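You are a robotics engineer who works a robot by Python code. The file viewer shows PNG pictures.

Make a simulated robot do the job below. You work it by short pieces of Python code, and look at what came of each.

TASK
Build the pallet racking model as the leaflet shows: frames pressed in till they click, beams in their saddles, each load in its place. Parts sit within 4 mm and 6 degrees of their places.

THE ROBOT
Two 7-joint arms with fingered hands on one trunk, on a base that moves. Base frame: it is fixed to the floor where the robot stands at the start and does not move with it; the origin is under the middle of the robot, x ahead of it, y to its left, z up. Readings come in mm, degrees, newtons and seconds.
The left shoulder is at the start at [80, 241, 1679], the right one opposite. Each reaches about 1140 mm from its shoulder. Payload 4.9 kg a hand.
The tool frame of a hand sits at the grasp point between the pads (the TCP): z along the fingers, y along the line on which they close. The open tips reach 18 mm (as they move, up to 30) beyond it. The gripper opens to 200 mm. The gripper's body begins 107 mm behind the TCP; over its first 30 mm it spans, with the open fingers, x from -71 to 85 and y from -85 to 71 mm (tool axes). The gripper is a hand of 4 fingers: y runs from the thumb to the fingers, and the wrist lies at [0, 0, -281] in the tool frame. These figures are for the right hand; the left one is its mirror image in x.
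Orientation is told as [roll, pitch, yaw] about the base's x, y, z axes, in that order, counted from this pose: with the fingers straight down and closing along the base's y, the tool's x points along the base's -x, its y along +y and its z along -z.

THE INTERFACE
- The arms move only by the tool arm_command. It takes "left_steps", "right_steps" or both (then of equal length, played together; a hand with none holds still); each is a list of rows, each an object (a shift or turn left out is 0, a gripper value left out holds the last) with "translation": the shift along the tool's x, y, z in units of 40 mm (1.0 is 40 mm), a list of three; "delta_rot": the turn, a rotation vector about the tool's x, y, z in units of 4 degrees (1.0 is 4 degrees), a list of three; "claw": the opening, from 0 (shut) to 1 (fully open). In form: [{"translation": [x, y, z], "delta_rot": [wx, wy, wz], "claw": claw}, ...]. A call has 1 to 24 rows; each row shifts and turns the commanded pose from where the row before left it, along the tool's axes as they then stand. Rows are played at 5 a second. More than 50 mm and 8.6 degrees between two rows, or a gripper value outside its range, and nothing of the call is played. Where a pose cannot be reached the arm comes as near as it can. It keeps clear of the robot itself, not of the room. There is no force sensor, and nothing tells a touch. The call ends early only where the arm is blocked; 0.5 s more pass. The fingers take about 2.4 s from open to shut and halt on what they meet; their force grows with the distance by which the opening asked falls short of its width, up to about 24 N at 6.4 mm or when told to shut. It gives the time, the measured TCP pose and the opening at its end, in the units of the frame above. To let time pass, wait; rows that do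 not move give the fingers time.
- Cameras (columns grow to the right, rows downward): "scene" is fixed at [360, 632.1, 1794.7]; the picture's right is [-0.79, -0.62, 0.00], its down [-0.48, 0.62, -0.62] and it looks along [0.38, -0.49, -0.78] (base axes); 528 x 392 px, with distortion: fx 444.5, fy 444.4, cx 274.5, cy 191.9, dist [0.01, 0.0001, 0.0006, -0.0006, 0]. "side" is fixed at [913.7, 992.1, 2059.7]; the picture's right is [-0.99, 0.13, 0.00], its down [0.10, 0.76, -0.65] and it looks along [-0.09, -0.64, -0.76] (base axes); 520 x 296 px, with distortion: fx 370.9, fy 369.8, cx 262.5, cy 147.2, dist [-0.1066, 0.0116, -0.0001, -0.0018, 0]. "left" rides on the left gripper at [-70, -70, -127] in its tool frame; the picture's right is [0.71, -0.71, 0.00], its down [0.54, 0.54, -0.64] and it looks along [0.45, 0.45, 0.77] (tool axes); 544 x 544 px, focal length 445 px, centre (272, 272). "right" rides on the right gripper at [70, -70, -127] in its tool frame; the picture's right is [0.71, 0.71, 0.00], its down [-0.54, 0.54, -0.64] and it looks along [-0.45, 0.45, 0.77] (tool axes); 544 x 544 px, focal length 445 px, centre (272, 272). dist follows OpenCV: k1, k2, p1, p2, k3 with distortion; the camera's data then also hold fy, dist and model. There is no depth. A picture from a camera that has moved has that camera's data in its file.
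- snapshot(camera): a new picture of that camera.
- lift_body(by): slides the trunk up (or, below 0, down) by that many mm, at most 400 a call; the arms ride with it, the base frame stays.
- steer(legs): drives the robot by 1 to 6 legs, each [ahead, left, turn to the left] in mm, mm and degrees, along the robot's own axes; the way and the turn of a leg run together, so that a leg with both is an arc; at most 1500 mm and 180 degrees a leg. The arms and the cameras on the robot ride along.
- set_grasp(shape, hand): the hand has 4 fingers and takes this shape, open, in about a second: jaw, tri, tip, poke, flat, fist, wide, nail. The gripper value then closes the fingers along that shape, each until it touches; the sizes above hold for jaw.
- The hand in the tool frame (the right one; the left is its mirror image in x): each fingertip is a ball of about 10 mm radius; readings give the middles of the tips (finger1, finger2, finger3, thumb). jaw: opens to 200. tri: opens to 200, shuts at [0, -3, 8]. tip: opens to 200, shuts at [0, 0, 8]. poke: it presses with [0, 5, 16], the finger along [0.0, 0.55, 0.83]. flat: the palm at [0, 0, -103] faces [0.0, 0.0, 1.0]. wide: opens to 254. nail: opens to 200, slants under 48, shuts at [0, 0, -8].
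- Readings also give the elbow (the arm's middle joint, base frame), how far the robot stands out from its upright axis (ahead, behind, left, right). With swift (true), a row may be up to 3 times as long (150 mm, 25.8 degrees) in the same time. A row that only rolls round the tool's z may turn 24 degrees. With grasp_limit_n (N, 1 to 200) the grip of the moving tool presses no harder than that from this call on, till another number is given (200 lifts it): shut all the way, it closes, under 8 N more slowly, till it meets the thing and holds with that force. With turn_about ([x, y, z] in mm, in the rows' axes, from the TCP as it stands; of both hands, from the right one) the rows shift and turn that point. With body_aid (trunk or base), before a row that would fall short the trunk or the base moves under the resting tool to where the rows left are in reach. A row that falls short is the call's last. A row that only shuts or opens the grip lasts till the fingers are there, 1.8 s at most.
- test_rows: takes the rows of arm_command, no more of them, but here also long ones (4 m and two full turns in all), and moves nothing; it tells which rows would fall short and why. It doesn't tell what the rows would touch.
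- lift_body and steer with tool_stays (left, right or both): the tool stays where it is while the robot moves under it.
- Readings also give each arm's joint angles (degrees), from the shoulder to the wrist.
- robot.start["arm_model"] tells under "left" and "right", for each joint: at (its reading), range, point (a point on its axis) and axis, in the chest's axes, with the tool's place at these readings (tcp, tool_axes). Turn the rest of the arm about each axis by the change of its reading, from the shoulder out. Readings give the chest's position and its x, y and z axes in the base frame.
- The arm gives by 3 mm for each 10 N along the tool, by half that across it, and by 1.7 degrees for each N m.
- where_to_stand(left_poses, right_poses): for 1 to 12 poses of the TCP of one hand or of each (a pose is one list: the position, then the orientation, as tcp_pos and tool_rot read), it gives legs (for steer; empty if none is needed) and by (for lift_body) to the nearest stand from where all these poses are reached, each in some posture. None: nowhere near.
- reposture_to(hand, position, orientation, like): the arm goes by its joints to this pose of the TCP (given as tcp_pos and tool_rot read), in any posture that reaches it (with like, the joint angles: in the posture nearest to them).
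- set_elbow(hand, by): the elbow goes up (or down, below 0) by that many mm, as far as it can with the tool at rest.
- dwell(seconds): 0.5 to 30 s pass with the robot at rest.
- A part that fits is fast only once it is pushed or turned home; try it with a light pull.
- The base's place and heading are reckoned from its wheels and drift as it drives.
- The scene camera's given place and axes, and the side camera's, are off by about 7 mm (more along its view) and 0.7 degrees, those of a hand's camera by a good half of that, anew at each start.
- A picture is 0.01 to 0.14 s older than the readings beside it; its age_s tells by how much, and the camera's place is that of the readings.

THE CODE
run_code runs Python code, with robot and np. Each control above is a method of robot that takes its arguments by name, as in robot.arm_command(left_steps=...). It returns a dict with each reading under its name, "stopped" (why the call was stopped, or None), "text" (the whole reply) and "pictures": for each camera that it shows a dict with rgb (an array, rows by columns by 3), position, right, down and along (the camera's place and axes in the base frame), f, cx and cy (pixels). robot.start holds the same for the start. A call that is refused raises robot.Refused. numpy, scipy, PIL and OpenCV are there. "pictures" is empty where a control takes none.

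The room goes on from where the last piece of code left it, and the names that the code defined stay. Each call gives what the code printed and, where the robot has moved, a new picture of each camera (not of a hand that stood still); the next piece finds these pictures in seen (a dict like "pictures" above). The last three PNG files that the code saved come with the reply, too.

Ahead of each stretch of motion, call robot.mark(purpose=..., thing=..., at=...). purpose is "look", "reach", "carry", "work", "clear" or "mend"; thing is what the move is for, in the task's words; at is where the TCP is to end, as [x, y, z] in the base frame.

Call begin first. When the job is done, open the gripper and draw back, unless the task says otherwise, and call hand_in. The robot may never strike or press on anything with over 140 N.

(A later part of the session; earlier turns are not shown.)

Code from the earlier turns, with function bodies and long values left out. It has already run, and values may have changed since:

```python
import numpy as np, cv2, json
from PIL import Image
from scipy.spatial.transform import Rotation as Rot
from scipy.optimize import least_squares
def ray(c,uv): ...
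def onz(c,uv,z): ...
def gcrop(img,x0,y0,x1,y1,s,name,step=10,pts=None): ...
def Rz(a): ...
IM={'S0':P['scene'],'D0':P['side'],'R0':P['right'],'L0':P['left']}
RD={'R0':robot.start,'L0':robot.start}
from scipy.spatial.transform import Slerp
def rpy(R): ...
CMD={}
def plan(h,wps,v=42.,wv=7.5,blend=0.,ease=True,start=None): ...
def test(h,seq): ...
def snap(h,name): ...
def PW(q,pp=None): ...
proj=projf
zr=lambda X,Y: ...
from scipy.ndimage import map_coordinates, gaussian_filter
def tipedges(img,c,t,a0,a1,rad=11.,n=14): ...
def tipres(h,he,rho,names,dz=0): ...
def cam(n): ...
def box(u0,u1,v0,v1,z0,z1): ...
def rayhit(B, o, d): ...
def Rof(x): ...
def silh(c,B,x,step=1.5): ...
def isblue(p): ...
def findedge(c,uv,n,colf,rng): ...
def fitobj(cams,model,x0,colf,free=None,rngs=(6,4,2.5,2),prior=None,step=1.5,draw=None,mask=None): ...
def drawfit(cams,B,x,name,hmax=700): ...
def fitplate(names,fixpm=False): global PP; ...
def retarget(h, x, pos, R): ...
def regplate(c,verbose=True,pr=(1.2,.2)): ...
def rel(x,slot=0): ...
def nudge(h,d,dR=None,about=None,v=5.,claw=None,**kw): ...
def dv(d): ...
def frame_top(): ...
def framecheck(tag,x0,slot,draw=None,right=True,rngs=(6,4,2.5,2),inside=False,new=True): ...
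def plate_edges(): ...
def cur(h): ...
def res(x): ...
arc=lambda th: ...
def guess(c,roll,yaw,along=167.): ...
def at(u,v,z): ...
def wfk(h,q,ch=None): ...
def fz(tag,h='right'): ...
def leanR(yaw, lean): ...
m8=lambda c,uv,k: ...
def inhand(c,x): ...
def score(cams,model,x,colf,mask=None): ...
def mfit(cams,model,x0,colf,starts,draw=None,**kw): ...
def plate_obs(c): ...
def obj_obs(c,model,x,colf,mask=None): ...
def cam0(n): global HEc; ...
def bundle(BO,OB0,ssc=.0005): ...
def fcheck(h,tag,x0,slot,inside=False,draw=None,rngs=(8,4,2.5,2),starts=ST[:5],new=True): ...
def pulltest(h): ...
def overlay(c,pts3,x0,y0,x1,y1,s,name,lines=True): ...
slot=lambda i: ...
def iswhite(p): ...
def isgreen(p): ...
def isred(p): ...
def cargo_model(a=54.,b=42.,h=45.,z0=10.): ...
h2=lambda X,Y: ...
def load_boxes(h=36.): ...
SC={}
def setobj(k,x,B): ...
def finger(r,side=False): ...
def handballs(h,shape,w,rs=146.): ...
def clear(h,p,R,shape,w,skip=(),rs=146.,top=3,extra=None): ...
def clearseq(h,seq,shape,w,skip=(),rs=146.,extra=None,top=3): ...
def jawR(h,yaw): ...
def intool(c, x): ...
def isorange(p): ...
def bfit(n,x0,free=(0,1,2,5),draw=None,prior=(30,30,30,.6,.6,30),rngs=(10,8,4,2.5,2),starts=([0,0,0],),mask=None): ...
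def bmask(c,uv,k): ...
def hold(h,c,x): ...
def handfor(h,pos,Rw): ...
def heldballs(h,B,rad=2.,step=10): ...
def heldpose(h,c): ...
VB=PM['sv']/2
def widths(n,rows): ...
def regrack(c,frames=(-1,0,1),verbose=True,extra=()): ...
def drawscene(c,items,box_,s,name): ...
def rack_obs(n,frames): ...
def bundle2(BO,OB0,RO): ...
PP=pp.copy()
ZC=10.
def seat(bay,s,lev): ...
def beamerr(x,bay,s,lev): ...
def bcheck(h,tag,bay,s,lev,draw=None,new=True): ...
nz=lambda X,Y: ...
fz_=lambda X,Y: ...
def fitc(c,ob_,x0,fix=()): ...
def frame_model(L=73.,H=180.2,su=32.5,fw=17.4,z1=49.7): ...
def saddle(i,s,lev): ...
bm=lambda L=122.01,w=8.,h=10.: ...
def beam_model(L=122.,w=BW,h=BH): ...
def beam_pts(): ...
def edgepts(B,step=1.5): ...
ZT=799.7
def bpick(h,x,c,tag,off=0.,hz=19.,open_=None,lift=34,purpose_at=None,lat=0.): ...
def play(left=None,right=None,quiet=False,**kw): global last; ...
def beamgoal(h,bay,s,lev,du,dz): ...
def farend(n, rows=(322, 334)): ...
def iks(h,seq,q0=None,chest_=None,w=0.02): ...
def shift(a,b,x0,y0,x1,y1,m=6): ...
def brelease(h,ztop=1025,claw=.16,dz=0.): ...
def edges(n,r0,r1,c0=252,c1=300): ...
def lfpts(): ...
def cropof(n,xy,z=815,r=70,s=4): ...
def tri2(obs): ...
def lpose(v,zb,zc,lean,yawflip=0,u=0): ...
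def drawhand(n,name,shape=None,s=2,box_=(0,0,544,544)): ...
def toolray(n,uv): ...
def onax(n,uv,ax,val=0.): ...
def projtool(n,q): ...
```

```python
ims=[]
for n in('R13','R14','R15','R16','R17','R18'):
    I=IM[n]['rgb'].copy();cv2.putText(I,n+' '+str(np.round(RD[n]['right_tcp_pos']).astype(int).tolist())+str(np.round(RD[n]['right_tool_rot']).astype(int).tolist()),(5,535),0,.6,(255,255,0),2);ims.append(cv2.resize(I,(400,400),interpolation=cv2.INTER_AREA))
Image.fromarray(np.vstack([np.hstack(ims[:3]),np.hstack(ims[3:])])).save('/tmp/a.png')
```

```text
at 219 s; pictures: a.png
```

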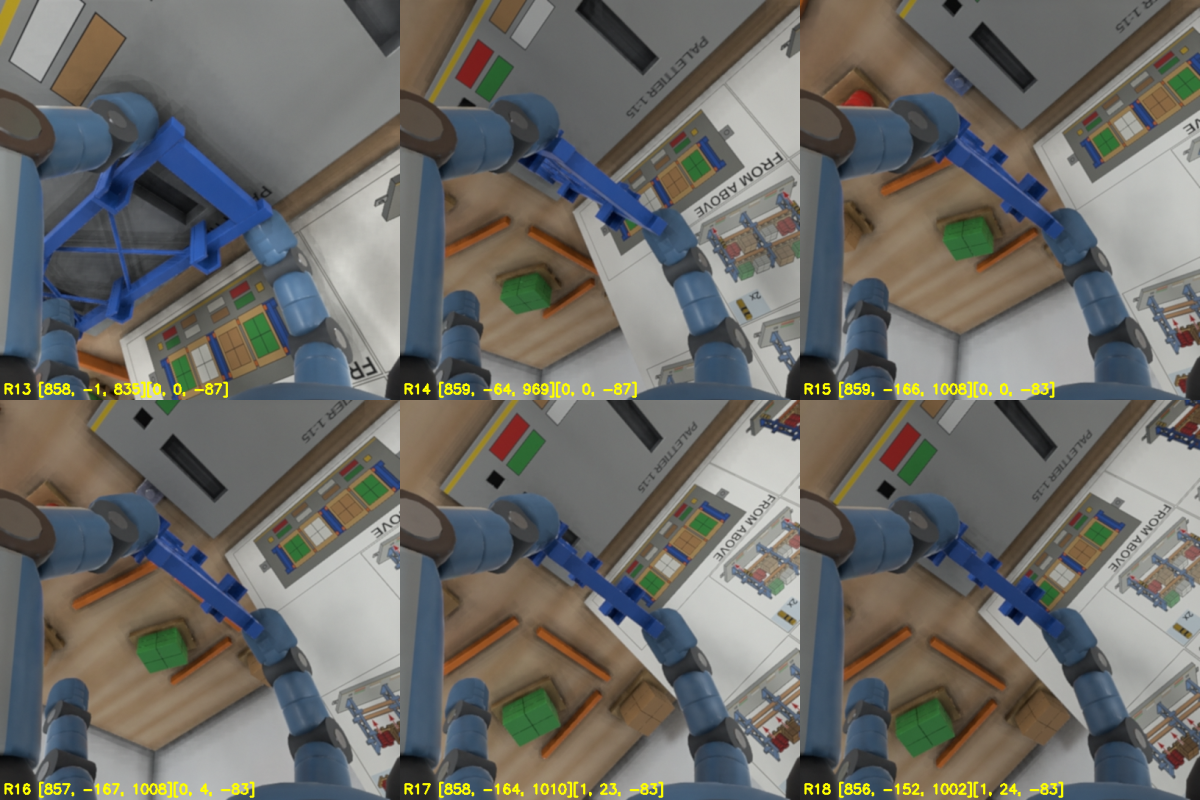

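```python
import linecache,re
fn=bpick.__code__.co_filename;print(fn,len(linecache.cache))
ks=[k for k in linecache.cache if not k.startswith('/usr') and not 'site-packages' in k]
print(ks[:5],len(ks))
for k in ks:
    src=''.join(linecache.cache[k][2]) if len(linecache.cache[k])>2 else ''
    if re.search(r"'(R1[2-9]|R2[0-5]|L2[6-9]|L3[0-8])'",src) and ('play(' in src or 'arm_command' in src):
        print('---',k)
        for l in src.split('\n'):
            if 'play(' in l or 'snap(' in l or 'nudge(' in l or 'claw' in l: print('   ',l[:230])
```

```text
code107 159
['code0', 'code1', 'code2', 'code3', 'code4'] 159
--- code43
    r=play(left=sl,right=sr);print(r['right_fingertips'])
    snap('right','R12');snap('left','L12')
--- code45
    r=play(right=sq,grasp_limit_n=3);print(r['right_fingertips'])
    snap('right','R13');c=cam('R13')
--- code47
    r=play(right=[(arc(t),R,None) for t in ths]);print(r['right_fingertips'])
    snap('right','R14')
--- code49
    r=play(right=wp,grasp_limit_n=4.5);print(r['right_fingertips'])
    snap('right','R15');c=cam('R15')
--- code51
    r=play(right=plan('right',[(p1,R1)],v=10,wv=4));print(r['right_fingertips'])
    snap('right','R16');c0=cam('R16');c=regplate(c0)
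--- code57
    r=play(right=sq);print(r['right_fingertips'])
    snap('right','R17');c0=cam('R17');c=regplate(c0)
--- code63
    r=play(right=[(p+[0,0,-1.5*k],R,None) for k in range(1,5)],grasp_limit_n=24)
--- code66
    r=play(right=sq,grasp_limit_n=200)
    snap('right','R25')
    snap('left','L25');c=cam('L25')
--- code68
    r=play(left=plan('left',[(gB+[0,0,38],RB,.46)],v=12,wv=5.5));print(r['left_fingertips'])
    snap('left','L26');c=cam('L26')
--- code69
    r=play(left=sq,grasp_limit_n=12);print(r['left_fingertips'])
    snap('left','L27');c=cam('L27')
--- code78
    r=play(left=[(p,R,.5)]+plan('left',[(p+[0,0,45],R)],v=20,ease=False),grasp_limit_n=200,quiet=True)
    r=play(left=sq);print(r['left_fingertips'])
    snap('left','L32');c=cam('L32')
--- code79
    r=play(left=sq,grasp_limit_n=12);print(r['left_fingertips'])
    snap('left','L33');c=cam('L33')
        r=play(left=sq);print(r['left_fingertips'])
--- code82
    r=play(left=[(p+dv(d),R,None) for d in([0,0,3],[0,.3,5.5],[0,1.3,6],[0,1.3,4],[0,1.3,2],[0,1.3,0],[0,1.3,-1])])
at 219 s; pictures: none, as the robot has not moved
```

```python
Image.fromarray(np.vstack([np.hstack([cropof('L59',(685,427),r=50,s=6),cropof('L58',(685,427),r=50,s=6)]),np.hstack([cropof('R59',(785,-452),r=75,s=4),cropof('R76',(1015,-342),r=75,s=4)])])).save('/tmp/a.png')
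Image.fromarray(np.vstack([np.hstack([cropof('R25',(785,-452),r=60,s=5),cropof('R25',(1015,-342),r=60,s=5)]),np.hstack([cropof('R25',(1118,-222),r=60,s=5),cropof('R78',(1118,-222),r=75,s=4)])])).save('/tmp/b.png')
```

```text
at 219 s; pictures: a.png, b.png
```

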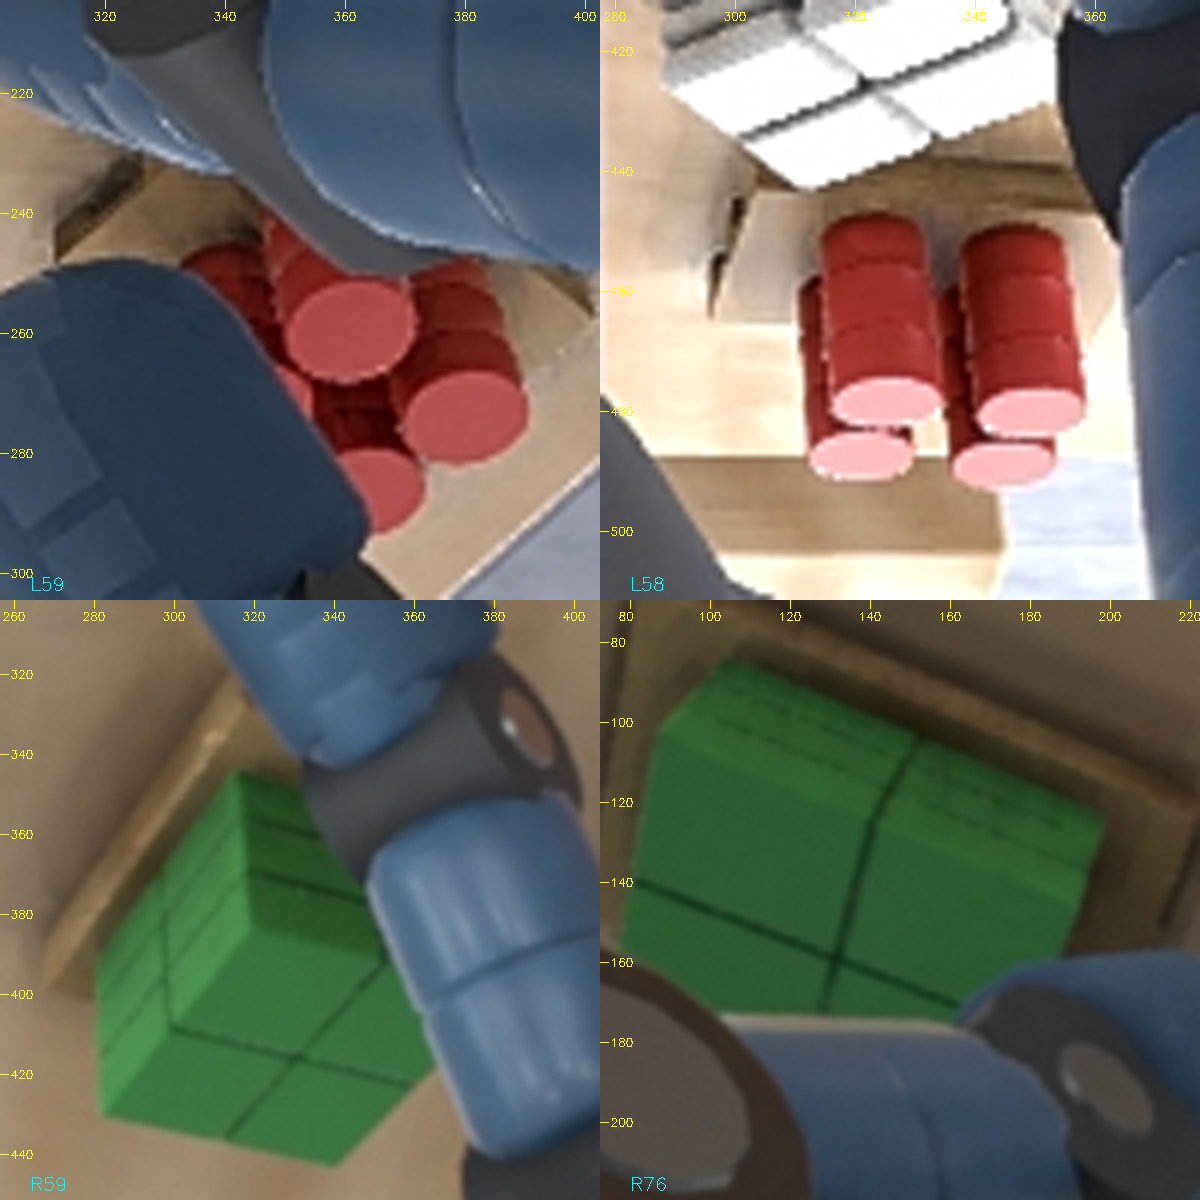

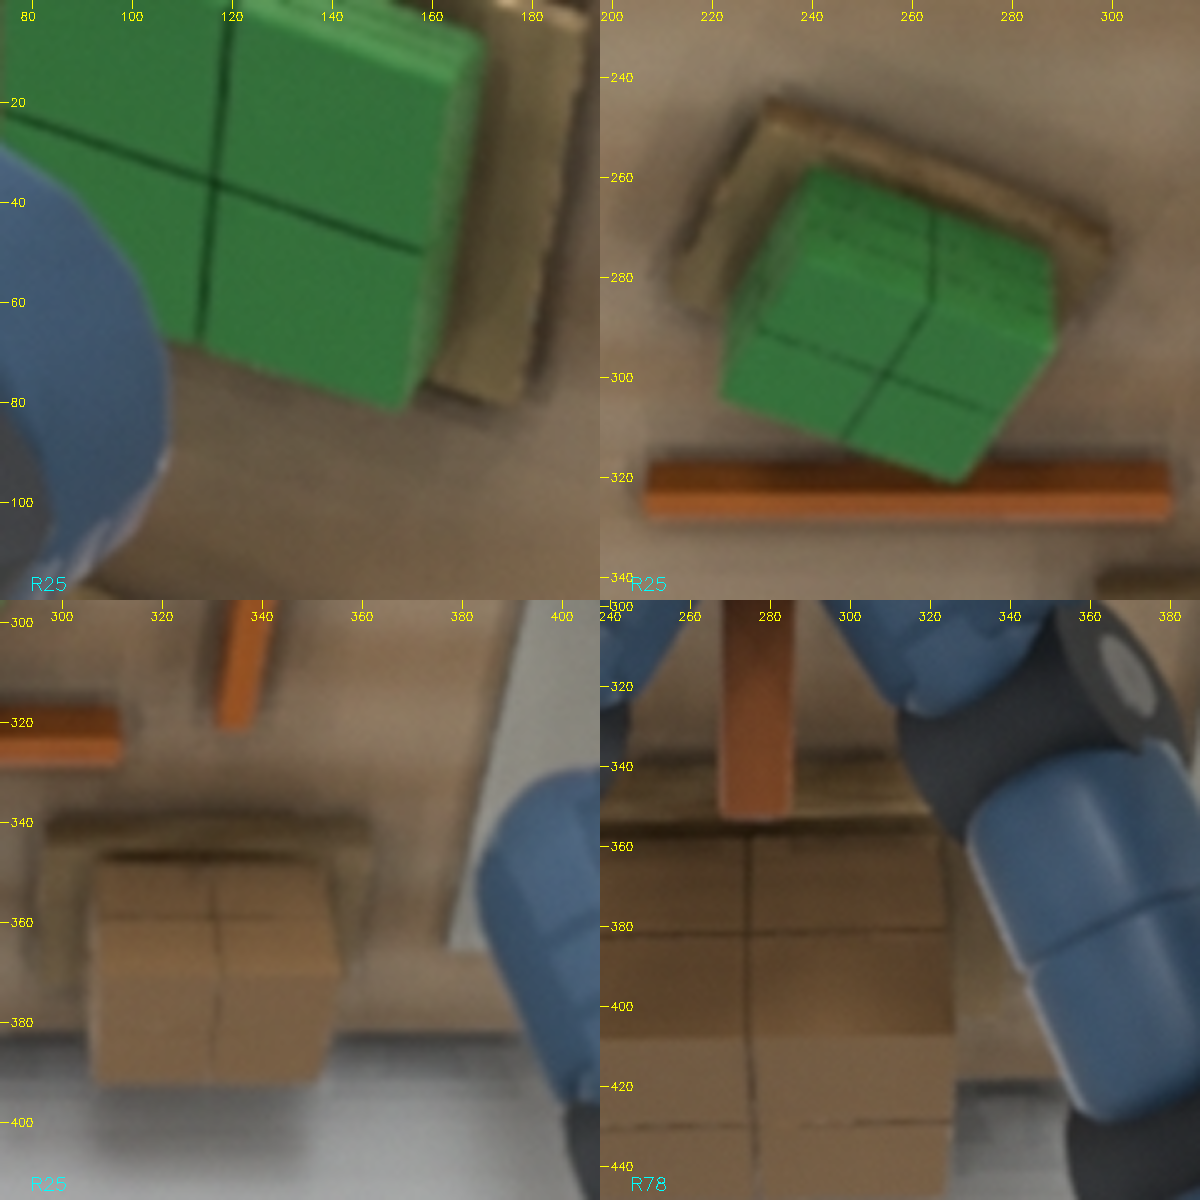

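```python
hd=lambda a,b: round(float(np.degrees(np.arctan2(b[1]-a[1],b[0]-a[0]))),1)
# r1
A=onz(cam('L58'),np.array([[325,478],[349.5,480],[321,487],[345,489]]),841);print('r1',A.round(1),A.mean(0).round(1),hd(A[1],A[0]),hd(A[3],A[2]))
B_=onz(cam('L59'),np.array([[361,259.5],[380,274],[363.5,286]]),841);print(B_.round(1),((B_[0]+B_[2])/2).round(1),hd(B_[2],B_[1]),hd(B_[1],B_[0]))
p,e=tri2([(cam('R59'),(330.5,415.5)),(cam('R25'),(116.5,36.5))]);print('g1',p.round(1),e)
A=onz(cam('R25'),np.array([[75,22.5],[158,50],[119.5,0],[113.5,68.5]]),p[2]);print(hd(A[0],A[1]),np.linalg.norm(A[1]-p)*2,np.linalg.norm(A[3]-p)*2,hd(A[2],A[3]))
p,e=tri2([(cam('R76'),(131.5,158.8)),(cam('R25'),(255,299.5))]);print('g2',p.round(1),e)
A=onz(cam('R76'),np.array([[82,140],[162,171.5],[87,103],[192,145]]),p[2]);print(hd(A[0],A[1]),hd(A[2],A[3]),np.linalg.norm(A[2]-A[3]))
p,e=tri2([(cam('R78'),(276,429.8)),(cam('R25'),(330.3,381.5))]);print('b2',p.round(1),e)
A=onz(cam('R78'),np.array([[238,430.5],[325.5,429],[238,408.3],[326,407]]),p[2]);print(hd(A[0],A[1]),hd(A[2],A[3]),np.linalg.norm(A[1]-p)*2)
print({k:SC[k][1].tolist() for k in('plate','table','wall','postL')})
```

```text
r1 [[694.1 412.7 841. ]
 [665.9 413.8 841. ]
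 [694.2 435.1 841. ]
 [665.7 436.5 841. ]] [680.  424.5 841. ] -2.3 -2.8
[[693.2 414.1 841. ]
 [665.5 414.5 841. ]
 [666.1 435.7 841. ]] [679.6 424.9 841. ] -91.5 -0.8
g1 [ 782.9 -458.1  839.2] 0.12872380769903377
78.7 54.662283375259165 41.89872679938965 -11.3
g2 [1011.1 -345.4  840.5] 0.045229042722237885
69.4 70.4 54.715825879657004
b2 [1137.2 -242.7  840.3] 0.07170748505533286
97.0 96.6 56.786665498435106
{'plate': [[[-94.5, -171.0, -15.0], [64.5, 171.0, 0.0]], [[-25.0, 171.0, -15.0], [-5.0, 192.0, -6.0]], [[-25.0, -192.0, -15.0], [-5.0, -171.0, -6.0]], [[156.0, 301.0, -15.0], [254.0, 502.0, 0.0]], [[92.0, -182.0, -15.0], [286.0, 243.0, -11.0]]], 'table': [[[-175.0, -595.0, -60.0], [330.0, 600.0, -14.266002578389248]]], 'wall': [[[332.0, -700.0, -500.0], [400.0, 900.0, 1500.0]], [[-900.0, -700.0, -500.0], [400.0, -612.0, 1500.0]]], 'postL': [[[-5.0, -5.0, 0.0], [5.0, 5.0, 42.0]]]}
at 219 s; pictures: none, as the robot has not moved
```

```python
_finger0=finger
def finger(r,side=False):
    if side:
        zt=np.interp(r,[110,116,124,138,143,146],[8,6,2,-6,-10.5,-13]);K=np.array([59,-113.]);T=np.array([r,zt]);return np.array([K,K+(T-K)*.51,K+(T-K)*.81,T])
    rs=[10,29.5,60,83.4,110]
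    return np.array([[59,-113],[np.interp(r,rs,[52,68.9,88,98,104]),np.interp(r,rs,[-44,-43.5,-49.4,-55.5,-60])],[np.interp(r,rs,[28,47,75,96,112]),np.interp(r,rs,[-13,-12,-13,-16,-19])],[r,7.8]])
def handballs(h,shape,w,rs=146.):
    s=1 if h=='right' else -1;out=[];nm=[]
    for ax in([1,0],[0,1],[-1,0],[0,-1]):
        J=finger(rs,True) if(shape=='tip' and ax[0]) else finger(w/2+10)
        for j in range(3):
            for t in np.linspace(0,1,[16,10,6][j]):
                q=J[j]+(J[j+1]-J[j])*t;out.append([ax[0]*q[0],ax[1]*q[0],q[1],(12 if t in(0,1) else 11) if j<2 else (11.3-1.2*t)]);nm.append('f%s%d'%(ax,j))
    for z in(-122,-145): 
        for a in np.arange(0,360,22.5): out.append([44*np.cos(np.radians(a)),44*np.sin(np.radians(a)),z,18]);nm.append('palm')
    for z in np.arange(-160,-290,-20): out.append([0,0,z,50]);nm.append('wrist')
    out.append([0,0,-281,62]);nm.append('wrist')
    out.append([72*s,-72,-133,20]);nm.append('cam');out.append([55*s,-55,-140,14]);nm.append('cam')
    return np.array(out,float),nm
def lboxes(k):
    pal=box(-40,40,-26.7,26.7,0,8)
    if k[0]=='r': return np.array([pal]+[box(a-10*f,a+10*f,b-10*g_,b+10*g_,8,41.4) for a in(-13.9,13.9) for b in(-10.9,10.9) for f,g_ in((1,.42),(.42,1),(.78,.78))])
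    return np.array([pal,box(-28,28,-21.7,21.7,8,{'w':34.3,'b':41.5,'g':40.3}[k[0]])])
for k,v in dict(r1=(679.8,424.7,-2),g1=(782.9,-458.1,78.7),g2=(1011.1,-345.4,70),b2=(1137.2,-242.7,96.8),b1=(890.5,-483.3,71.5),r2=(814.4,-314.9,-3.3),w1=(862.8,357.2,85.1),w2=(717.5,318.5,44.7)).items():
    setobj(k,[v[0],v[1],ZT,0,0,v[2]],lboxes(k))
SC['leaflet'][1][0][0][1]=-207
def lgrip(x,zc,off,lean,skew=0.,pitch=0.):
    """hand pose for a load at pose x (yaw=heading of its long axis)"""
    R=Rof(x)@Rot.from_euler('y',pitch,degrees=True).as_matrix()@leanR(skew,lean);return x[:3]+Rof(x)@[0,off,zc]-R@[0,0,ZC],R
def lslot(v,lev,du=0,dz=0): return np.r_[PW(np.array([[du,v,63.6+80*lev+dz]]))[0],0,0,PP[3]]
def ev(h,k,v,zc,off,lean,skew,flip=0,wopen=72,skip=()):
    x=SC[k][0].copy();x[5]+=180*flip
    p,R=lgrip(x,zc,off,lean,skew);a=min([clear(h,p+[0,0,z],R,'tip',wopen,skip=(k,)+tuple(skip),top=1)[0] for z in(0,25,50,80)])
    p2,R2=lgrip(lslot(v,0),zc,off,lean,skew);b=clear(h,p2,R2,'tip',wopen-8,skip=(k,),top=1)[0]
    return a,b,rpy(R).round()
for lean in(-15,8,11,14):
    for skew in(0,5,8): print('r2',lean,skew,ev('right','r2',-94.9,36,10.9,lean,skew))
for lean in(-8,-11,-14,15): print('r1',lean,ev('left','r1',94.9,36,-10.9,lean,0))
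for lean in(10,13,15): print('w1',lean,ev('left','w1',36.8,29,14,lean,0,skip=('r1',)))
for lean in(-10,-14): print('b1',lean,ev('right','b1',-36.8,35,-13,lean,0,skip=('r2',)))
```

```text
r2 -15 0 ((-12.2, 'g1', 'f[-1, 0]2'), (2.3, 'frame0', 'f[1, 0]1'), array([  0.,  15., -93.]))
r2 -15 5 ((-1.6, 'frame-1', 'f[1, 0]2'), (2.0, 'frame0', 'f[1, 0]1'), array([  0.,  15., -88.]))
r2 -15 8 ((5.1, 'frame-1', 'f[1, 0]2'), (1.7, 'frame0', 'f[1, 0]1'), array([  0.,  15., -85.]))
r2 8 0 ((-12.0, 'frame-1', 'f[1, 0]1'), (-0.6, 'frame0', 'f[1, 0]0'), array([  0.,  -8., -93.]))
r2 8 5 ((-2.6, 'frame-1', 'f[1, 0]1'), (-0.9, 'frame0', 'f[1, 0]0'), array([  0.,  -8., -88.]))
r2 8 8 ((4.1, 'frame-1', 'f[1, 0]1'), (-1.5, 'frame0', 'f[1, 0]0'), array([ -0.,  -8., -85.]))
r2 11 0 ((-12.2, 'frame-1', 'f[1, 0]1'), (0.2, 'frame0', 'f[1, 0]0'), array([  0., -11., -93.]))
r2 11 5 ((-2.6, 'frame-1', 'f[1, 0]2'), (-0.1, 'frame0', 'f[1, 0]0'), array([ -0., -11., -88.]))
r2 11 8 ((4.2, 'frame-1', 'f[1, 0]1'), (-0.6, 'frame0', 'f[1, 0]0'), array([  0., -11., -85.]))
r2 14 0 ((-12.5, 'frame-1', 'f[1, 0]1'), (1.5, 'frame0', 'f[1, 0]0'), array([  0., -14., -93.]))
r2 14 5 ((-3.3, 'frame-1', 'f[1, 0]1'), (1.1, 'frame0', 'f[1, 0]0'), array([  0., -14., -88.]))
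r2 14 8 ((-1.4, 'plate', 'f[1, 0]2'), (0.6, 'frame0', 'f[1, 0]0'), array([ -0., -14., -85.]))
r1 -8 ((26.7, 'w2', 'f[-1, 0]2'), (-0.7, 'frame0', 'f[-1, 0]0'), array([  0.,   8., -92.]))
r1 -11 ((20.6, 'table', 'f[-1, 0]2'), (0.1, 'frame0', 'f[-1, 0]0'), array([  0.,  11., -92.]))
r1 -14 ((12.9, 'table', 'f[-1, 0]2'), (1.3, 'frame0', 'f[-1, 0]0'), array([  0.,  14., -92.]))
r1 15 ((11.8, 'table', 'f[1, 0]2'), (2.2, 'frame0', 'f[-1, 0]1'), array([  0., -15., -92.]))
w1 10 ((10.4, 'w2', 'f[1, 0]2'), (-1.5, 'frame1', 'f[1, 0]0'), array([ -0., -10.,  -5.]))
w1 13 ((7.5, 'w2', 'f[1, 0]1'), (0.3, 'frame1', 'f[1, 0]0'), array([ -0., -13.,  -5.]))
w1 15 ((3.3, 'table', 'f[1, 0]2'), (1.5, 'frame1', 'f[1, 0]0'), array([ -0., -15.,  -5.]))
b1 -10 ((22.2, 'table', 'f[-1, 0]2'), (0.9, 'frame-1', 'f[-1, 0]0'), array([  0.,  10., -18.]))
b1 -14 ((11.9, 'table', 'f[-1, 0]2'), (2.8, 'frame-1', 'f[-1, 0]0'), array([  0.,  14., -18.]))
at 219 s; pictures: none, as the robot has not moved
```

```python
LH={'w':34.3,'b':41.5,'g':40.3,'r':41.4}
def prism(pl,z0,z1): pl=np.array(pl,float);return np.vstack([np.c_[pl,np.full(len(pl),z0)],np.c_[pl,np.full(len(pl),z1)]])
def lparts(k):
    t=k[0]
    if t=='r':
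        a=np.radians(np.arange(0,360,15));return [prism(np.c_[u+10*np.cos(a),v+10*np.sin(a)],8,LH[t]) for u in(-13.9,13.9) for v in(-10.9,10.9)]
    A,B={'w':(27.3,21.3),'b':(28,21.7),'g':(27.6,21.3)}[t];ch=1.8 if t=='w' else .3
    return [prism([(A,B-ch),(A-ch,B),(ch-A,B),(-A,B-ch),(-A,ch-B),(ch-A,-B),(A-ch,-B),(A,ch-B)],8,LH[t]-(1. if t=='w' else 0))]
def isfinger(p): return (p[...,2]>p[...,0]+14)
def pix(c,uv):
    g=c['rgb'].astype(float);return np.stack([map_coordinates(g[...,k],[uv[...,1],uv[...,0]],order=1,mode='nearest') for k in range(3)],-1)
def lsil(c,k,x,step=2.):
    parts=lparts(k);R=Rof(x);U=[proj(c,x[:3]+P@R.T).astype(np.float32) for P in parts];H=[cv2.convexHull(u,returnPoints=False).ravel() for u in U];Q=[];N=[]
    for i,(P,u,hh) in enumerate(zip(parts,U,H)):
        cen=u[hh].mean(0)
        for a,b in zip(hh,np.roll(hh,-1)):
            L=np.linalg.norm(u[a]-u[b]);m=max(1,int(L/step));t=(u[b]-u[a])/(L+1e-6);n=np.array([-t[1],t[0]]);n*=np.sign(n@(u[a]-cen))
            for f in (np.arange(m)+.5)/m:
                q=P[a]+(P[b]-P[a])*f;w=u[a]+(u[b]-u[a])*f+n*2
                if all(cv2.pointPolygonTest(U[j][H[j]],(float(w[0]),float(w[1])),True)<-1.5 for j in range(len(parts)) if j!=i): Q.append(q);N.append(n)
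    return np.array(Q),np.array(N,float)
def llines(c,k,x):
    t=k[0];A,B=27.6,21.5;z=LH[t]-(1.5 if t=='w' else 0);o=Rof(x).T@(c['position']-x[:3]);S=[]
    if t=='r': return np.zeros((0,3)),np.zeros((0,3))
    S+=[((-A+2,0,z),(-3,0,z)),((3,0,z),(A-2,0,z)),((0,-B+2,z),(0,-3,z)),((0,3,z),(0,B-2,z))]
    dd=1.5 if t=='w' else 0
    for s in(-1,1):
        if o[0]*s>A+25: S.append(((s*(A-dd),0,11),(s*(A-dd),0,z-2)))
        if o[1]*s>B+25: S.append(((0,s*(B-dd),11),(0,s*(B-dd),z-2)))
    Q=[];T=[]
    for a,b in S:
        a=np.array(a,float);b=np.array(b,float);L=np.linalg.norm(b-a)
        for f in np.linspace(0,1,int(L/1.2)+1): Q.append(a+(b-a)*f);T.append((b-a)/L)
    return np.array(Q),np.array(T)
def lfit(c,k,x0,free=(0,1,5),rngs=(9,6,4,2.5,2),prior=(30,30,30,8,8,30),draw=None,sil=None):
    c=cam(c) if isinstance(c,str) else c;x=np.array(x0[:6],float);xp=x.copy();free=list(free);colf={'r':isred,'g':isgreen,'w':iswhite,'b':None}[k[0]]
    for rng in rngs:
        R=Rof(x);ob=[]
        if colf is not None and sil is not False:
            Q,N=lsil(c,k,x);uv=proj(c,x[:3]+Q@R.T);off,good=findedge(c,uv,N,colf,rng);E=uv+off[:,None]*N
            good&=~isfinger(pix(c,E+3*N))&(uv.min(1)>4)&(uv.max(1)<539)
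            if k[0]=='w': good&=Q[:,2]>20
            ob.append((Q[good],E[good],N[good],.5))
        Q,T=llines(c,k,x)
        if len(Q):
            uv=proj(c,x[:3]+Q@R.T);t=proj(c,x[:3]+(Q+T*.5)@R.T)-uv;t/=np.linalg.norm(t,axis=1)[:,None];N=np.c_[-t[:,1],t[:,0]];ss=np.arange(-rng-5,rng+5.01,.25)
            pr=sum(pix(c,uv[:,None]+ss[None,:,None]*N[:,None]+a*t[:,None]) for a in(-1.5,-.5,.5,1.5))/4;g=pr.mean(-1)
            sg=6 if k[0]=='w' else 3.5;d=gaussian_filter(g,(0,sg),order=(0,2))*sg**2/(gaussian_filter(g,(0,12))+10);d[:,:20]=0;d[:,-20:]=0
            i=d.argmax(1);ar=np.arange(len(i));good=(d[ar,i]>.012)&~isfinger(pr[ar,np.clip(i-14,0,len(ss)-1)])&~isfinger(pr[ar,np.clip(i+14,0,len(ss)-1)])&(uv.min(1)>4)&(uv.max(1)<539)
            ob.append((Q[good],(uv+ss[i][:,None]*N)[good],N[good],.4))
        def f(y):
            z=x.copy();z[free]=y;Rr_=Rof(z)
            return np.concatenate([((proj(c,z[:3]+Q@Rr_.T)-E)*N).sum(1)/s for Q,E,N,s in ob if len(Q)]+[((z-xp)/np.array(prior))[free]])
        s=least_squares(f,x[free],loss='cauchy' if rng<5 else 'soft_l1');x[free]=s.x
    info='n=%s inl=%d med=%.2f'%([len(o[0]) for o in ob],(abs(s.fun)<2).sum(),np.median(abs(s.fun))*.45)
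    if draw: ldraw(c,k,x,draw)
    return x,info
def ldraw(c,k,x,name=None,size=560):
    R=Rof(x);Q=np.vstack([lsil(c,k,x,3)[0],llines(c,k,x)[0][::2]]);pal=prism([(40,26.7),(-40,26.7),(-40,-26.7),(40,-26.7)],0,8)
    uv=proj(c,x[:3]+Q@R.T);up=proj(c,x[:3]+pal@R.T);al=np.vstack([uv,up]);r_=min(int(np.ptp(al,axis=0).max()/2+10),272);cen=(al.min(0)+al.max(0))/2
    x0,y0=np.clip(cen-r_,0,544-2*r_).astype(int);s=size/(2*r_);I=cv2.resize(c['rgb'][y0:y0+2*r_,x0:x0+2*r_],(size,size),interpolation=cv2.INTER_CUBIC).copy()
    for p_ in uv: cv2.circle(I,tuple(np.round((p_-[x0,y0]+.5)*s-.5).astype(int)),1,(255,255,0),-1)
    for p_ in up: cv2.drawMarker(I,tuple(np.round((p_-[x0,y0]+.5)*s-.5).astype(int)),(0,255,255),cv2.MARKER_CROSS,9,1)
    if name: Image.fromarray(I).save(name)
    return I
ims=[]
for n,k in(('R25','r2'),('L76','w1'),('R67','b1'),('R76','g2'),('L58','r1'),('R77','b2')):
    x,info=lfit(n,k,SC[k][0]);print(n,k,x.round(1),info);ims.append(ldraw(cam(n),k,x,size=400))
Image.fromarray(np.vstack([np.hstack(ims[:3]),np.hstack(ims[3:])])).save('/tmp/a.png')
def flipR(R): return R@Rz(180)
for h_,k,v,off,lean,skew in(('left','r1',94.9,-10.9,15,0),('right','r2',-94.9,10.9,-15,8)):
    for fl in(0,1):
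        p,R=lgrip(SC[k][0],36,off,lean,skew);p2,R2=lgrip(lslot(v,0),36,off,lean,skew)
        if fl: R=flipR(R);R2=flipR(R2)
        sq=plan(h_,[(p+[0,0,60],R),(p,R),(p+[0,0,200],R),(p2+[0,0,150],R2),(p2,R2)]);o=iks(h_,sq)
        print(h_,fl,rpy(R).round(),[(q.round().astype(int).tolist(),round(e,1)) for q,e,el in o[::len(o)//5]+o[-1:]])
```

```text
R25 r2 [ 814.4 -314.1  799.7    0.     0.    -3.4] n=[90] inl=68 med=0.47
L76 w1 [861.6 357.9 799.7   0.    0.   85. ] n=[67, 100] inl=128 med=0.27
R67 b1 [ 890.5 -483.5  799.7    0.     0.    69.9] n=[94] inl=94 med=0.01
R76 g2 [1012.6 -346.   799.7    0.     0.    70.2] n=[108, 76] inl=136 med=0.29
L58 r1 [679.1 427.3 799.7   0.    0.   -1.7] n=[58] inl=59 med=0.18
R77 b2 [1136.5 -242.6  799.7    0.     0.    96.9] n=[79] inl=82 med=0.05
left 0 [  0. -15. -92.] [([32, 4, -26, 103, 2, -107, 76], np.float64(0.0)), ([37, -8, -15, 110, 7, -103, 16], np.float64(0.0)), ([37, -12, -3, 105, 12, -102, -35], np.float64(0.0)), ([-47, -24, 61, 126, 39, -113, 2], np.float64(0.0)), ([-88, -9, 74, 122, 25, -113, 29], np.float64(0.0)), ([15, 3, -37, 100, 15, -95, 31], np.float64(0.0)), ([15, 3, -37, 97, 15, -92, 30], np.float64(0.0))]
left 1 [ 0. 15. 88.] [([31, 5, -26, 102, 3, -107, 84], np.float64(0.0)), ([38, -4, -19, 106, 5, -109, 115], np.float64(0.0)), ([49, -12, -13, 109, 9, -107, 143], np.float64(0.0)), ([-31, -20, 53, 124, 33, -113, 170], np.float64(11.2)), ([97, -42, -70, 124, -28, -113, 143], np.float64(0.0)), ([94, -47, -73, 105, -31, -93, 161], np.float64(0.0)), ([94, -45, -70, 97, -28, -87, 162], np.float64(0.0))]
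right 0 [  0.  15. -85.] [([66, 38, -103, 113, 38, -99, 83], np.float64(0.0)), ([82, 48, -114, 103, 53, -76, 39], np.float64(0.0)), ([83, 49, -115, 91, 61, -68, 14], np.float64(0.0)), ([85, 58, -107, 110, 68, -80, 24], np.float64(0.0)), ([67, 55, -103, 111, 66, -84, 35], np.float64(0.0)), ([62, 48, -108, 97, 59, -74, 29], np.float64(0.0)), ([61, 47, -109, 95, 59, -73, 27], np.float64(0.0))]
right 1 [ -0. -15.  95.] [([63, 35, -100, 112, 36, -103, 90], np.float64(0.0)), ([76, 25, -96, 107, 32, -105, 114], np.float64(0.0)), ([87, 15, -88, 100, 27, -105, 137], np.float64(0.0)), ([91, 9, -76, 94, 23, -101, 163], np.float64(0.0)), ([90, 13, -75, 109, 30, -113, 170], np.float64(18.6)), ([-12, 5, 13, 107, 15, -113, 170], np.float64(18.4)), ([-12, 5, 13, 95, 14, -103, 168], np.float64(0.0))]
at 219 s; pictures: a.png
```

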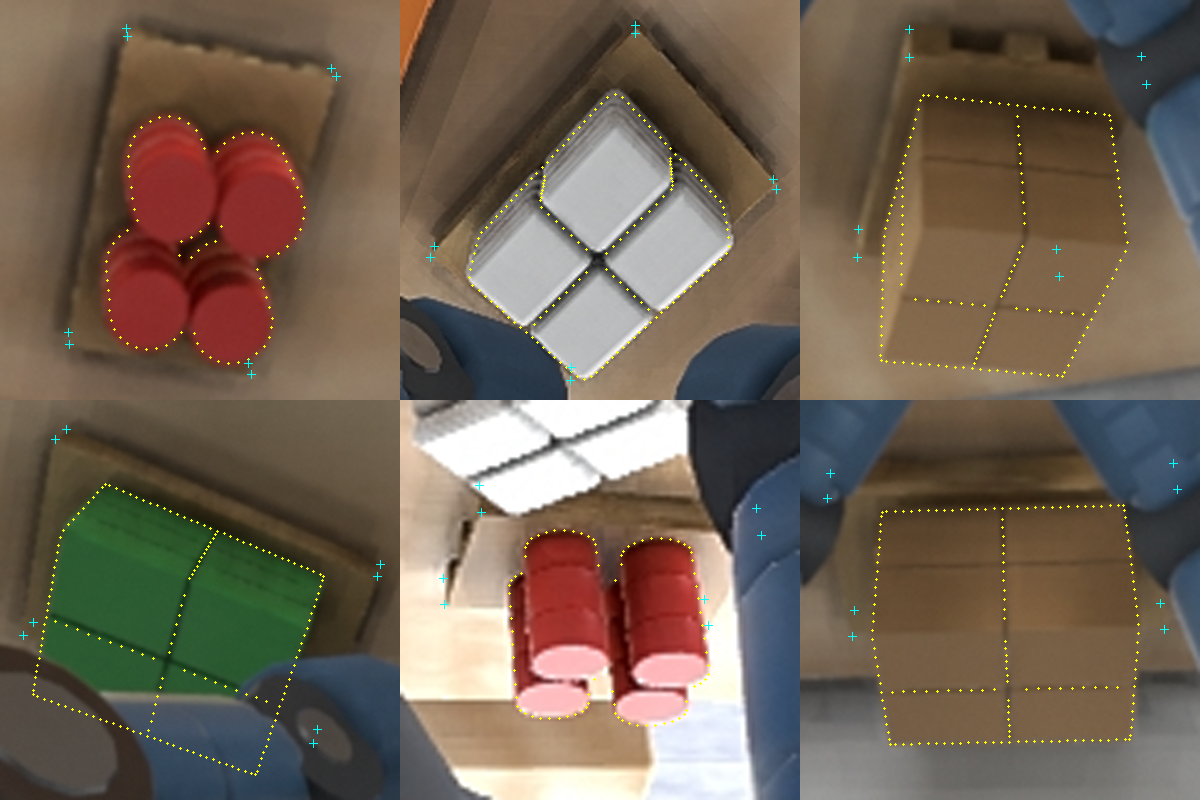

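```python
def lpath(h,p,R,x,v,lev,zc,off,lean,skew,start=None,zfly=1003.,dvin=6.,dzend=22.,via=None):
    """from the grasp pose to dzend above the slot, shifted dvin toward the bay centre"""
    sg=np.sign(np.sign(v)*VB-v);p2,R2=lgrip(lslot(v+sg*dvin,lev,0,dzend),zc,off,lean,skew)
    top=p2.copy();top[2]+=zfly-(PP[2]+63.6+80*lev+dzend);w=[]
    d=top-p;d[2]=0;L=np.linalg.norm(d);d/=L;Rm=lambda f:Slerp([0,1],Rot.from_matrix([R,R2]))(f).as_matrix()
    w=[(p+[0,0,45],R)]+(via or [(np.r_[(p+d*(L-170)*.55)[:2],top[2]-45],Rm(.35)),(top-d*min(170,L*.7),Rm(.75))])+[(top,R2),(p2,R2)]
    return plan(h,w,v=[18]+[34]*(len(w)-2)+[24],blend=.6,start=start)
def heldload(x,p,R,k):
    B=lboxes(k);q=np.vstack([edgepts(B[:1],8)[0]]+[[[a,b,c_] for a in bb[:,0] for b in bb[:,1] for c_ in bb[:,2]] for bb in B])
    return np.c_[((x[:3]+q@Rof(x).T)-p)@R,np.zeros(len(q))]
for h_,k,v,off,lean,skew in(('left','r1',94.9,-10.9,15,0),('right','r2',-94.9,10.9,-15,8)):
    x=SC[k][0];p,R=lgrip(x,36,off,lean,skew);p0,R0=CMD[h_]
    if h_=='left': w=[(p+[20,-10,100],R),(p+[0,0,50],R)]
    else: w=[(p0+[-8,-60,28],R0),(p+[-8,0,185],R),(p+[-8,0,50],R)]
    s1=plan(h_,w,v=32,blend=.6);s2=plan(h_,[(p,R)],v=15,start=s1[-1][:2]);s3=lpath(h_,p,R,x,v,0,36,off,lean,skew,start=(p,R))
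    print(h_,len(s1),clearseq(h_,s1+s2,'tip',np.r_[np.maximum(76,200-16*np.arange(len(s1))),[76]*len(s2)],skip=(k,)))
    sv=CMD[h_];CMD[h_]=[p,R];print(len(s3),clearseq(h_,s3,'tip',48,skip=(k,'table'),extra=heldload(x,p,R,k),top=4));CMD[h_]=sv
    al=s1+s2[-1:]+s3;al=al[1::2]+al[-1:];print(len(al),test(h_,al)[:400])
```

```text
left 15 [(11.8, 'table', 'f[1, 0]2', 19), (43.9, 'B2', 'f[0, 1]2', 19), (45.8, 'w2', 'f[0, 1]2', 19)]
22 [(2.2, 'frame1', 'held', 19), (22.1, 'beamLF0', 'held', 21), (22.1, 'beamLR0', 'held', 21), (23.8, 'frame0', 'f[-1, 0]1', 21)]
20 every row is in reach
left fingertips at the last pose, as now bent (base frame): [[837.0, 20.0, 943.0], [860.0, 48.0, 936.0], [831.0, 70.0, 930.0], [809.0, 42.0, 936.0]]
right 14 [(5.3, 'g1', 'f[-1, 0]1', 18), (8.5, 'frame-1', 'f[1, 0]2', 18), (10.3, 'table', 'f[-1, 0]2', 18)]
18 [(1.9, 'frame-1', 'held', 15), (6.5, 'g1', 'f[-1, 0]1', 0), (19.7, 'beamRF0', 'f[1, 0]2', 0), (22.1, 'beamRR0', 'held', 17)]
17 every row is in reach
right fingertips at the last pose, as now bent (base frame): [[847.0, -87.0, 943.0], [877.0, -104.0, 938.0], [859.0, -135.0, 931.0], [827.0, -117.0, 938.0]]
at 219 s; pictures: scene, side
```

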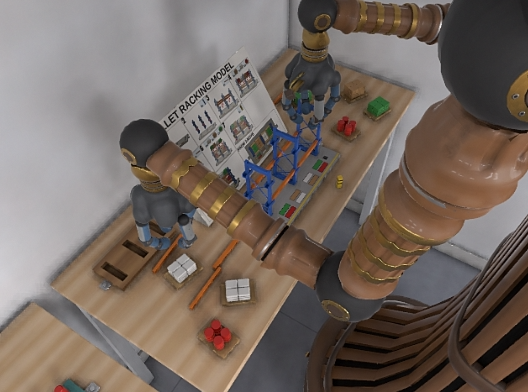

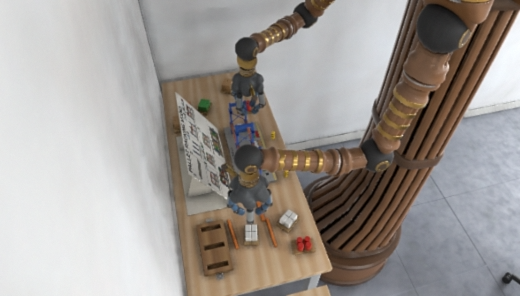

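```python
G={'r1':dict(zc=36,off=-10.9,lean=15,skew=0),'r2':dict(zc=36,off=10.9,lean=-15,skew=8)}
S={}
for h_,k in(('left','r1'),('right','r2')):
    p,R=lgrip(SC[k][0],**G[k]);p0,R0=CMD[h_]
    if h_=='left': w=[(p+[20,-10,100],R,.38),(p+[0,0,45],R)]
    else: w=[(p0+[-8,-60,28],R0,.38),(p+[-8,0,185],R),(p+[-8,0,45],R)]
    S[h_]=plan(h_,w,v=32,blend=.6)
robot.mark(purpose='reach',thing='red load',at=lgrip(SC['r1'][0],**G['r1'])[0].tolist())
last=robot.set_grasp(shape='tip',hand='left');last=robot.set_grasp(shape='tip',hand='right');print(last['right_fingertips'],last['left_fingertips'])
r=play(**S,grasp_limit_n=200);print(r['left_fingertips'],r['right_fingertips'])
snap('left','L85');snap('right','R85');ims=[]
for n,k in(('L85','r1'),('R85','r2')):
    x,info=lfit(n,k,SC[k][0]);print(n,k,x.round(1),info);ims.append(ldraw(cam(n),k,x));setobj(k,x,lboxes(k))
Image.fromarray(np.hstack(ims)).save('/tmp/a.png')
```

```text
[[143.0, -0.1, -11.1], [0.0, 107.8, 8.9], [-143.1, 0.3, -11.4], [0.0, -107.8, 8.2]] [[-146.4, 0.2, -14.0], [-0.4, 109.9, 8.9], [146.1, -0.2, -12.2], [0.5, -108.8, 7.8]]
 t=225.4 l cmd [679.5, 416.4, 890.4] err [-1.6, -0.2, -1.1] [0.3, -0.0, 0.1] w 75.7 el [338, 251, 1165] q [38, -13, -3, 108, 12, -104, -34]
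 t=225.4 r cmd [807.2, -306.6, 890.4] err [0.8, 0.3, -0.9] [0.0, 0.0, 0.1] w 75.3 el [435, -506, 1291] q [86, 47, -113, 94, 59, -72, 14]
[[-144.0, -0.6, -11.1], [-0.5, 47.4, 9.1], [145.6, -0.4, -14.5], [0.2, -48.0, 8.0]] [[145.3, 0.5, -13.6], [-0.2, 47.1, 7.9], [-146.4, 0.5, -13.4], [0.3, -48.2, 7.9]]
L85 r1 [680.1 426.8 799.7   0.    0.   -1.1] n=[168] inl=131 med=0.51
R85 r2 [ 814.7 -314.2  799.7    0.     0.    -3.4] n=[154] inl=96 med=0.59
at 225 s; pictures: scene, right, left, side, a.png
```

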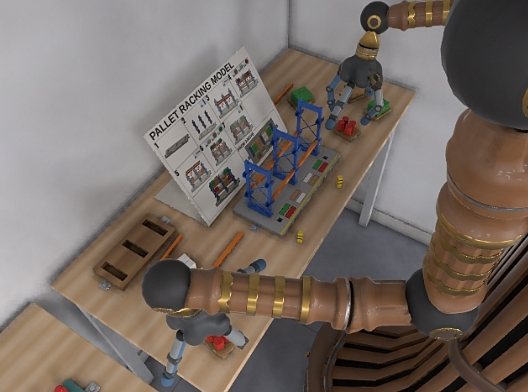

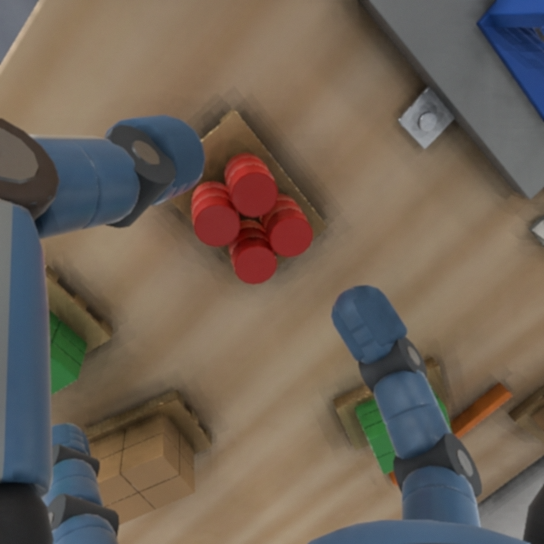

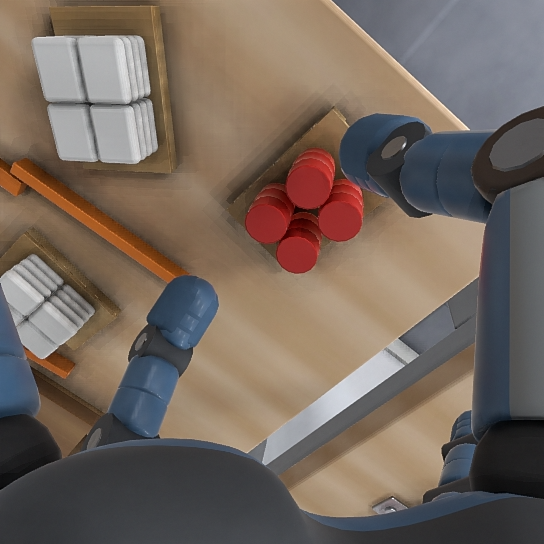

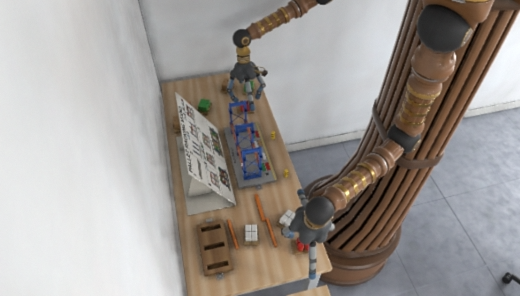

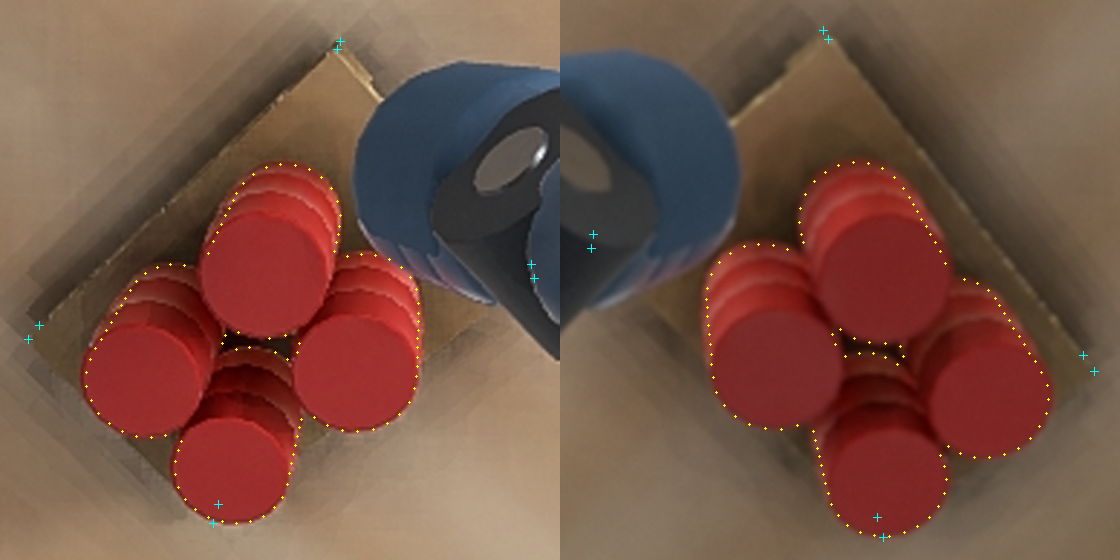

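```python
def lparts(k):
    t=k[0]
    if t=='r':
        a=np.radians(np.arange(0,360,15));return [prism(np.c_[u+10.3*np.cos(a),v+10.3*np.sin(a)],8,LH[t]) for u in(-13.9,13.9) for v in(-10.9,10.9)]
    A,B={'w':(27.3,21.3),'b':(28,21.7),'g':(27.6,21.3)}[t];ch=1.8 if t=='w' else .3
    return [prism([(A,B-ch),(A-ch,B),(ch-A,B),(-A,B-ch),(-A,ch-B),(ch-A,-B),(A-ch,-B),(A,ch-B)],8,LH[t]-(1. if t=='w' else 0))]
def lgoal(h,n,k):
    c_=cam(n);p,R=lgrip(SC[k][0],**G[k]);e=c_['tp']-RD[n]['cmd'][0];e[2]*=.3;return p-e,R
h='left';x,info=lfit('L85','r1',SC['r1'][0]);setobj('r1',x,lboxes('r1'));print(x.round(1),info)
p,R=lgoal(h,'L85','r1');print(p,rpy(R))
r=play(left=plan(h,[(p+[0,0,14],R,.33),(p,R)],v=[14,7],ease=False)+[(p,R,None)])
r=play(left=[(p,R,.19),(p,R,None),(p,R,None)],grasp_limit_n=12);print(r['left_fingertips'])
snap(h,'L86');x,info=lfit('L86','r1',x,draw='/tmp/a.png');print(x.round(1),info)
```

```text
[680.1 426.6 799.7   0.    0.   -1. ] n=[166] inl=130 med=0.36
[681.06367307 418.89853862 845.56940748] [ 2.54444375e-14 -1.50000000e+01 -9.09916911e+01]
 t=226.9 l cmd [681.1, 418.9, 845.6] err [-1.1, -0.1, -0.4] [0.1, 0.2, 0.2] w 66.3 el [338, 258, 1162] q [38, -12, -3, 101, 12, -98, -35]
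 t=228.6 l cmd [681.1, 418.9, 845.6] err [-1.2, -0.2, -0.3] [0.1, 0.2, 0.2] w 47.7 el [338, 258, 1162] q [38, -12, -3, 101, 12, -98, -35]
[[-122.0, 0.9, 4.3], [0.1, 32.2, 6.3], [120.9, 0.1, 3.5], [-0.9, -32.0, 6.4]]
[ 6.807e+02  4.262e+02  7.997e+02  0.000e+00  0.000e+00 -6.000e-01] n=[148] inl=115 med=0.40
at 229 s; pictures: scene, left, side, a.png
```

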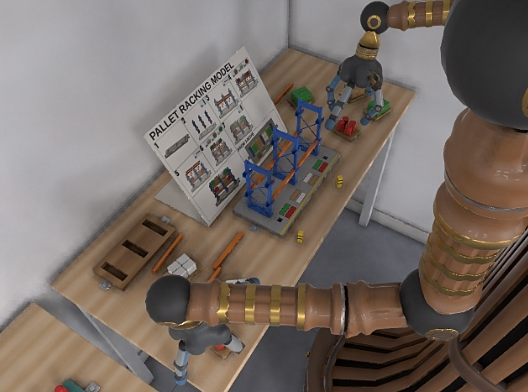

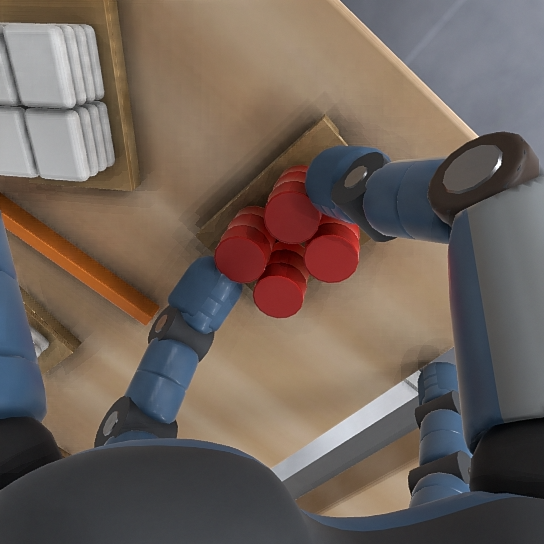

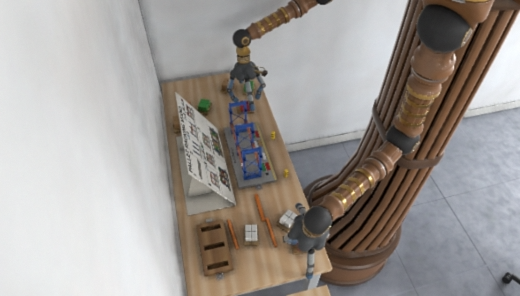

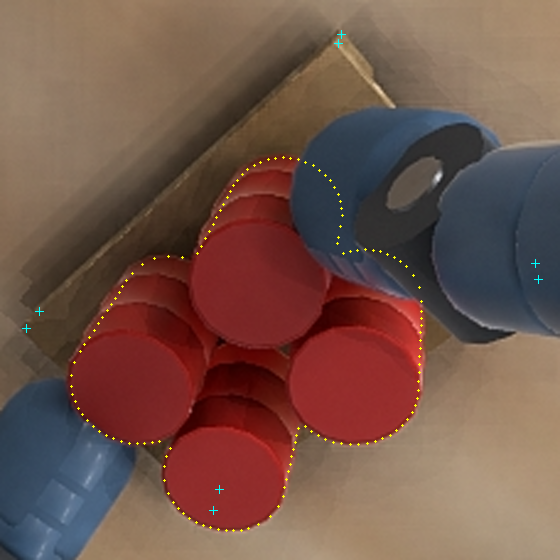

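```python
r=play(left=[(p,R,None)]*3,grasp_limit_n=3);print(r['left_fingertips'])
for nm_,v,zc,off,lean in(('red away',94.9,36,-10.9,15),('red away @88',88,36,-10.9,15),('red away @83',83,36,-10.9,15),('red away @78',78,36,-10.9,15),('red toward',94.9,37,-10.9,-15),('brown',36.8,37,16,15),('white',36.8,30,16,14)):
    o=[]
    for dz in(0,4):
        p2,R2=lgrip(lslot(v,0,0,dz),zc,off,lean);o.append([clear('left',p2,R2,'tip',50,rs=rs,top=1)[0][0] for rs in(146,138,130,122,115)])
    print(nm_,o)
```

```text
t=229.7 l cmd [681.1, 418.9, 845.6] err [-1.2, -0.2, -0.3] [0.1, 0.2, 0.2] w 47.3 el [338, 258, 1162] q [38, -12, -3, 101, 12, -98, -35]
[[-124.1, 0.4, 2.1], [-0.3, 33.7, 7.6], [123.6, 0.1, 2.1], [-0.4, -33.1, 7.2]]
red away [[2.2, -4.7, -10.3, -14.3, -13.6], [5.6, -1.3, -7.5, -12.4, -13.6]]
red away @88 [[6.1, -0.3, -5.9, -11.1, -14.2], [9.3, 2.8, -2.8, -8.5, -12.4]]
red away @83 [[8.9, 2.8, -2.5, -7.7, -10.9], [12.1, 6.0, 0.4, -5.1, -9.9]]
red away @78 [[10.8, 5.4, 0.9, -3.9, -8.0], [14.5, 9.1, 3.8, -1.5, -5.9]]
red toward [[2.4, 0.2, -1.7, -3.5, -5.1], [4.2, 1.7, -0.5, -2.6, -4.5]]
brown [[6.7, 4.9, 3.2, 1.4, -0.2], [8.4, 6.3, 4.4, 2.3, 0.5]]
white [[3.0, 1.5, 0.3, -1.2, -2.5], [4.8, 3.0, 1.4, -0.1, -1.7]]
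at 230 s; pictures: scene, side
```

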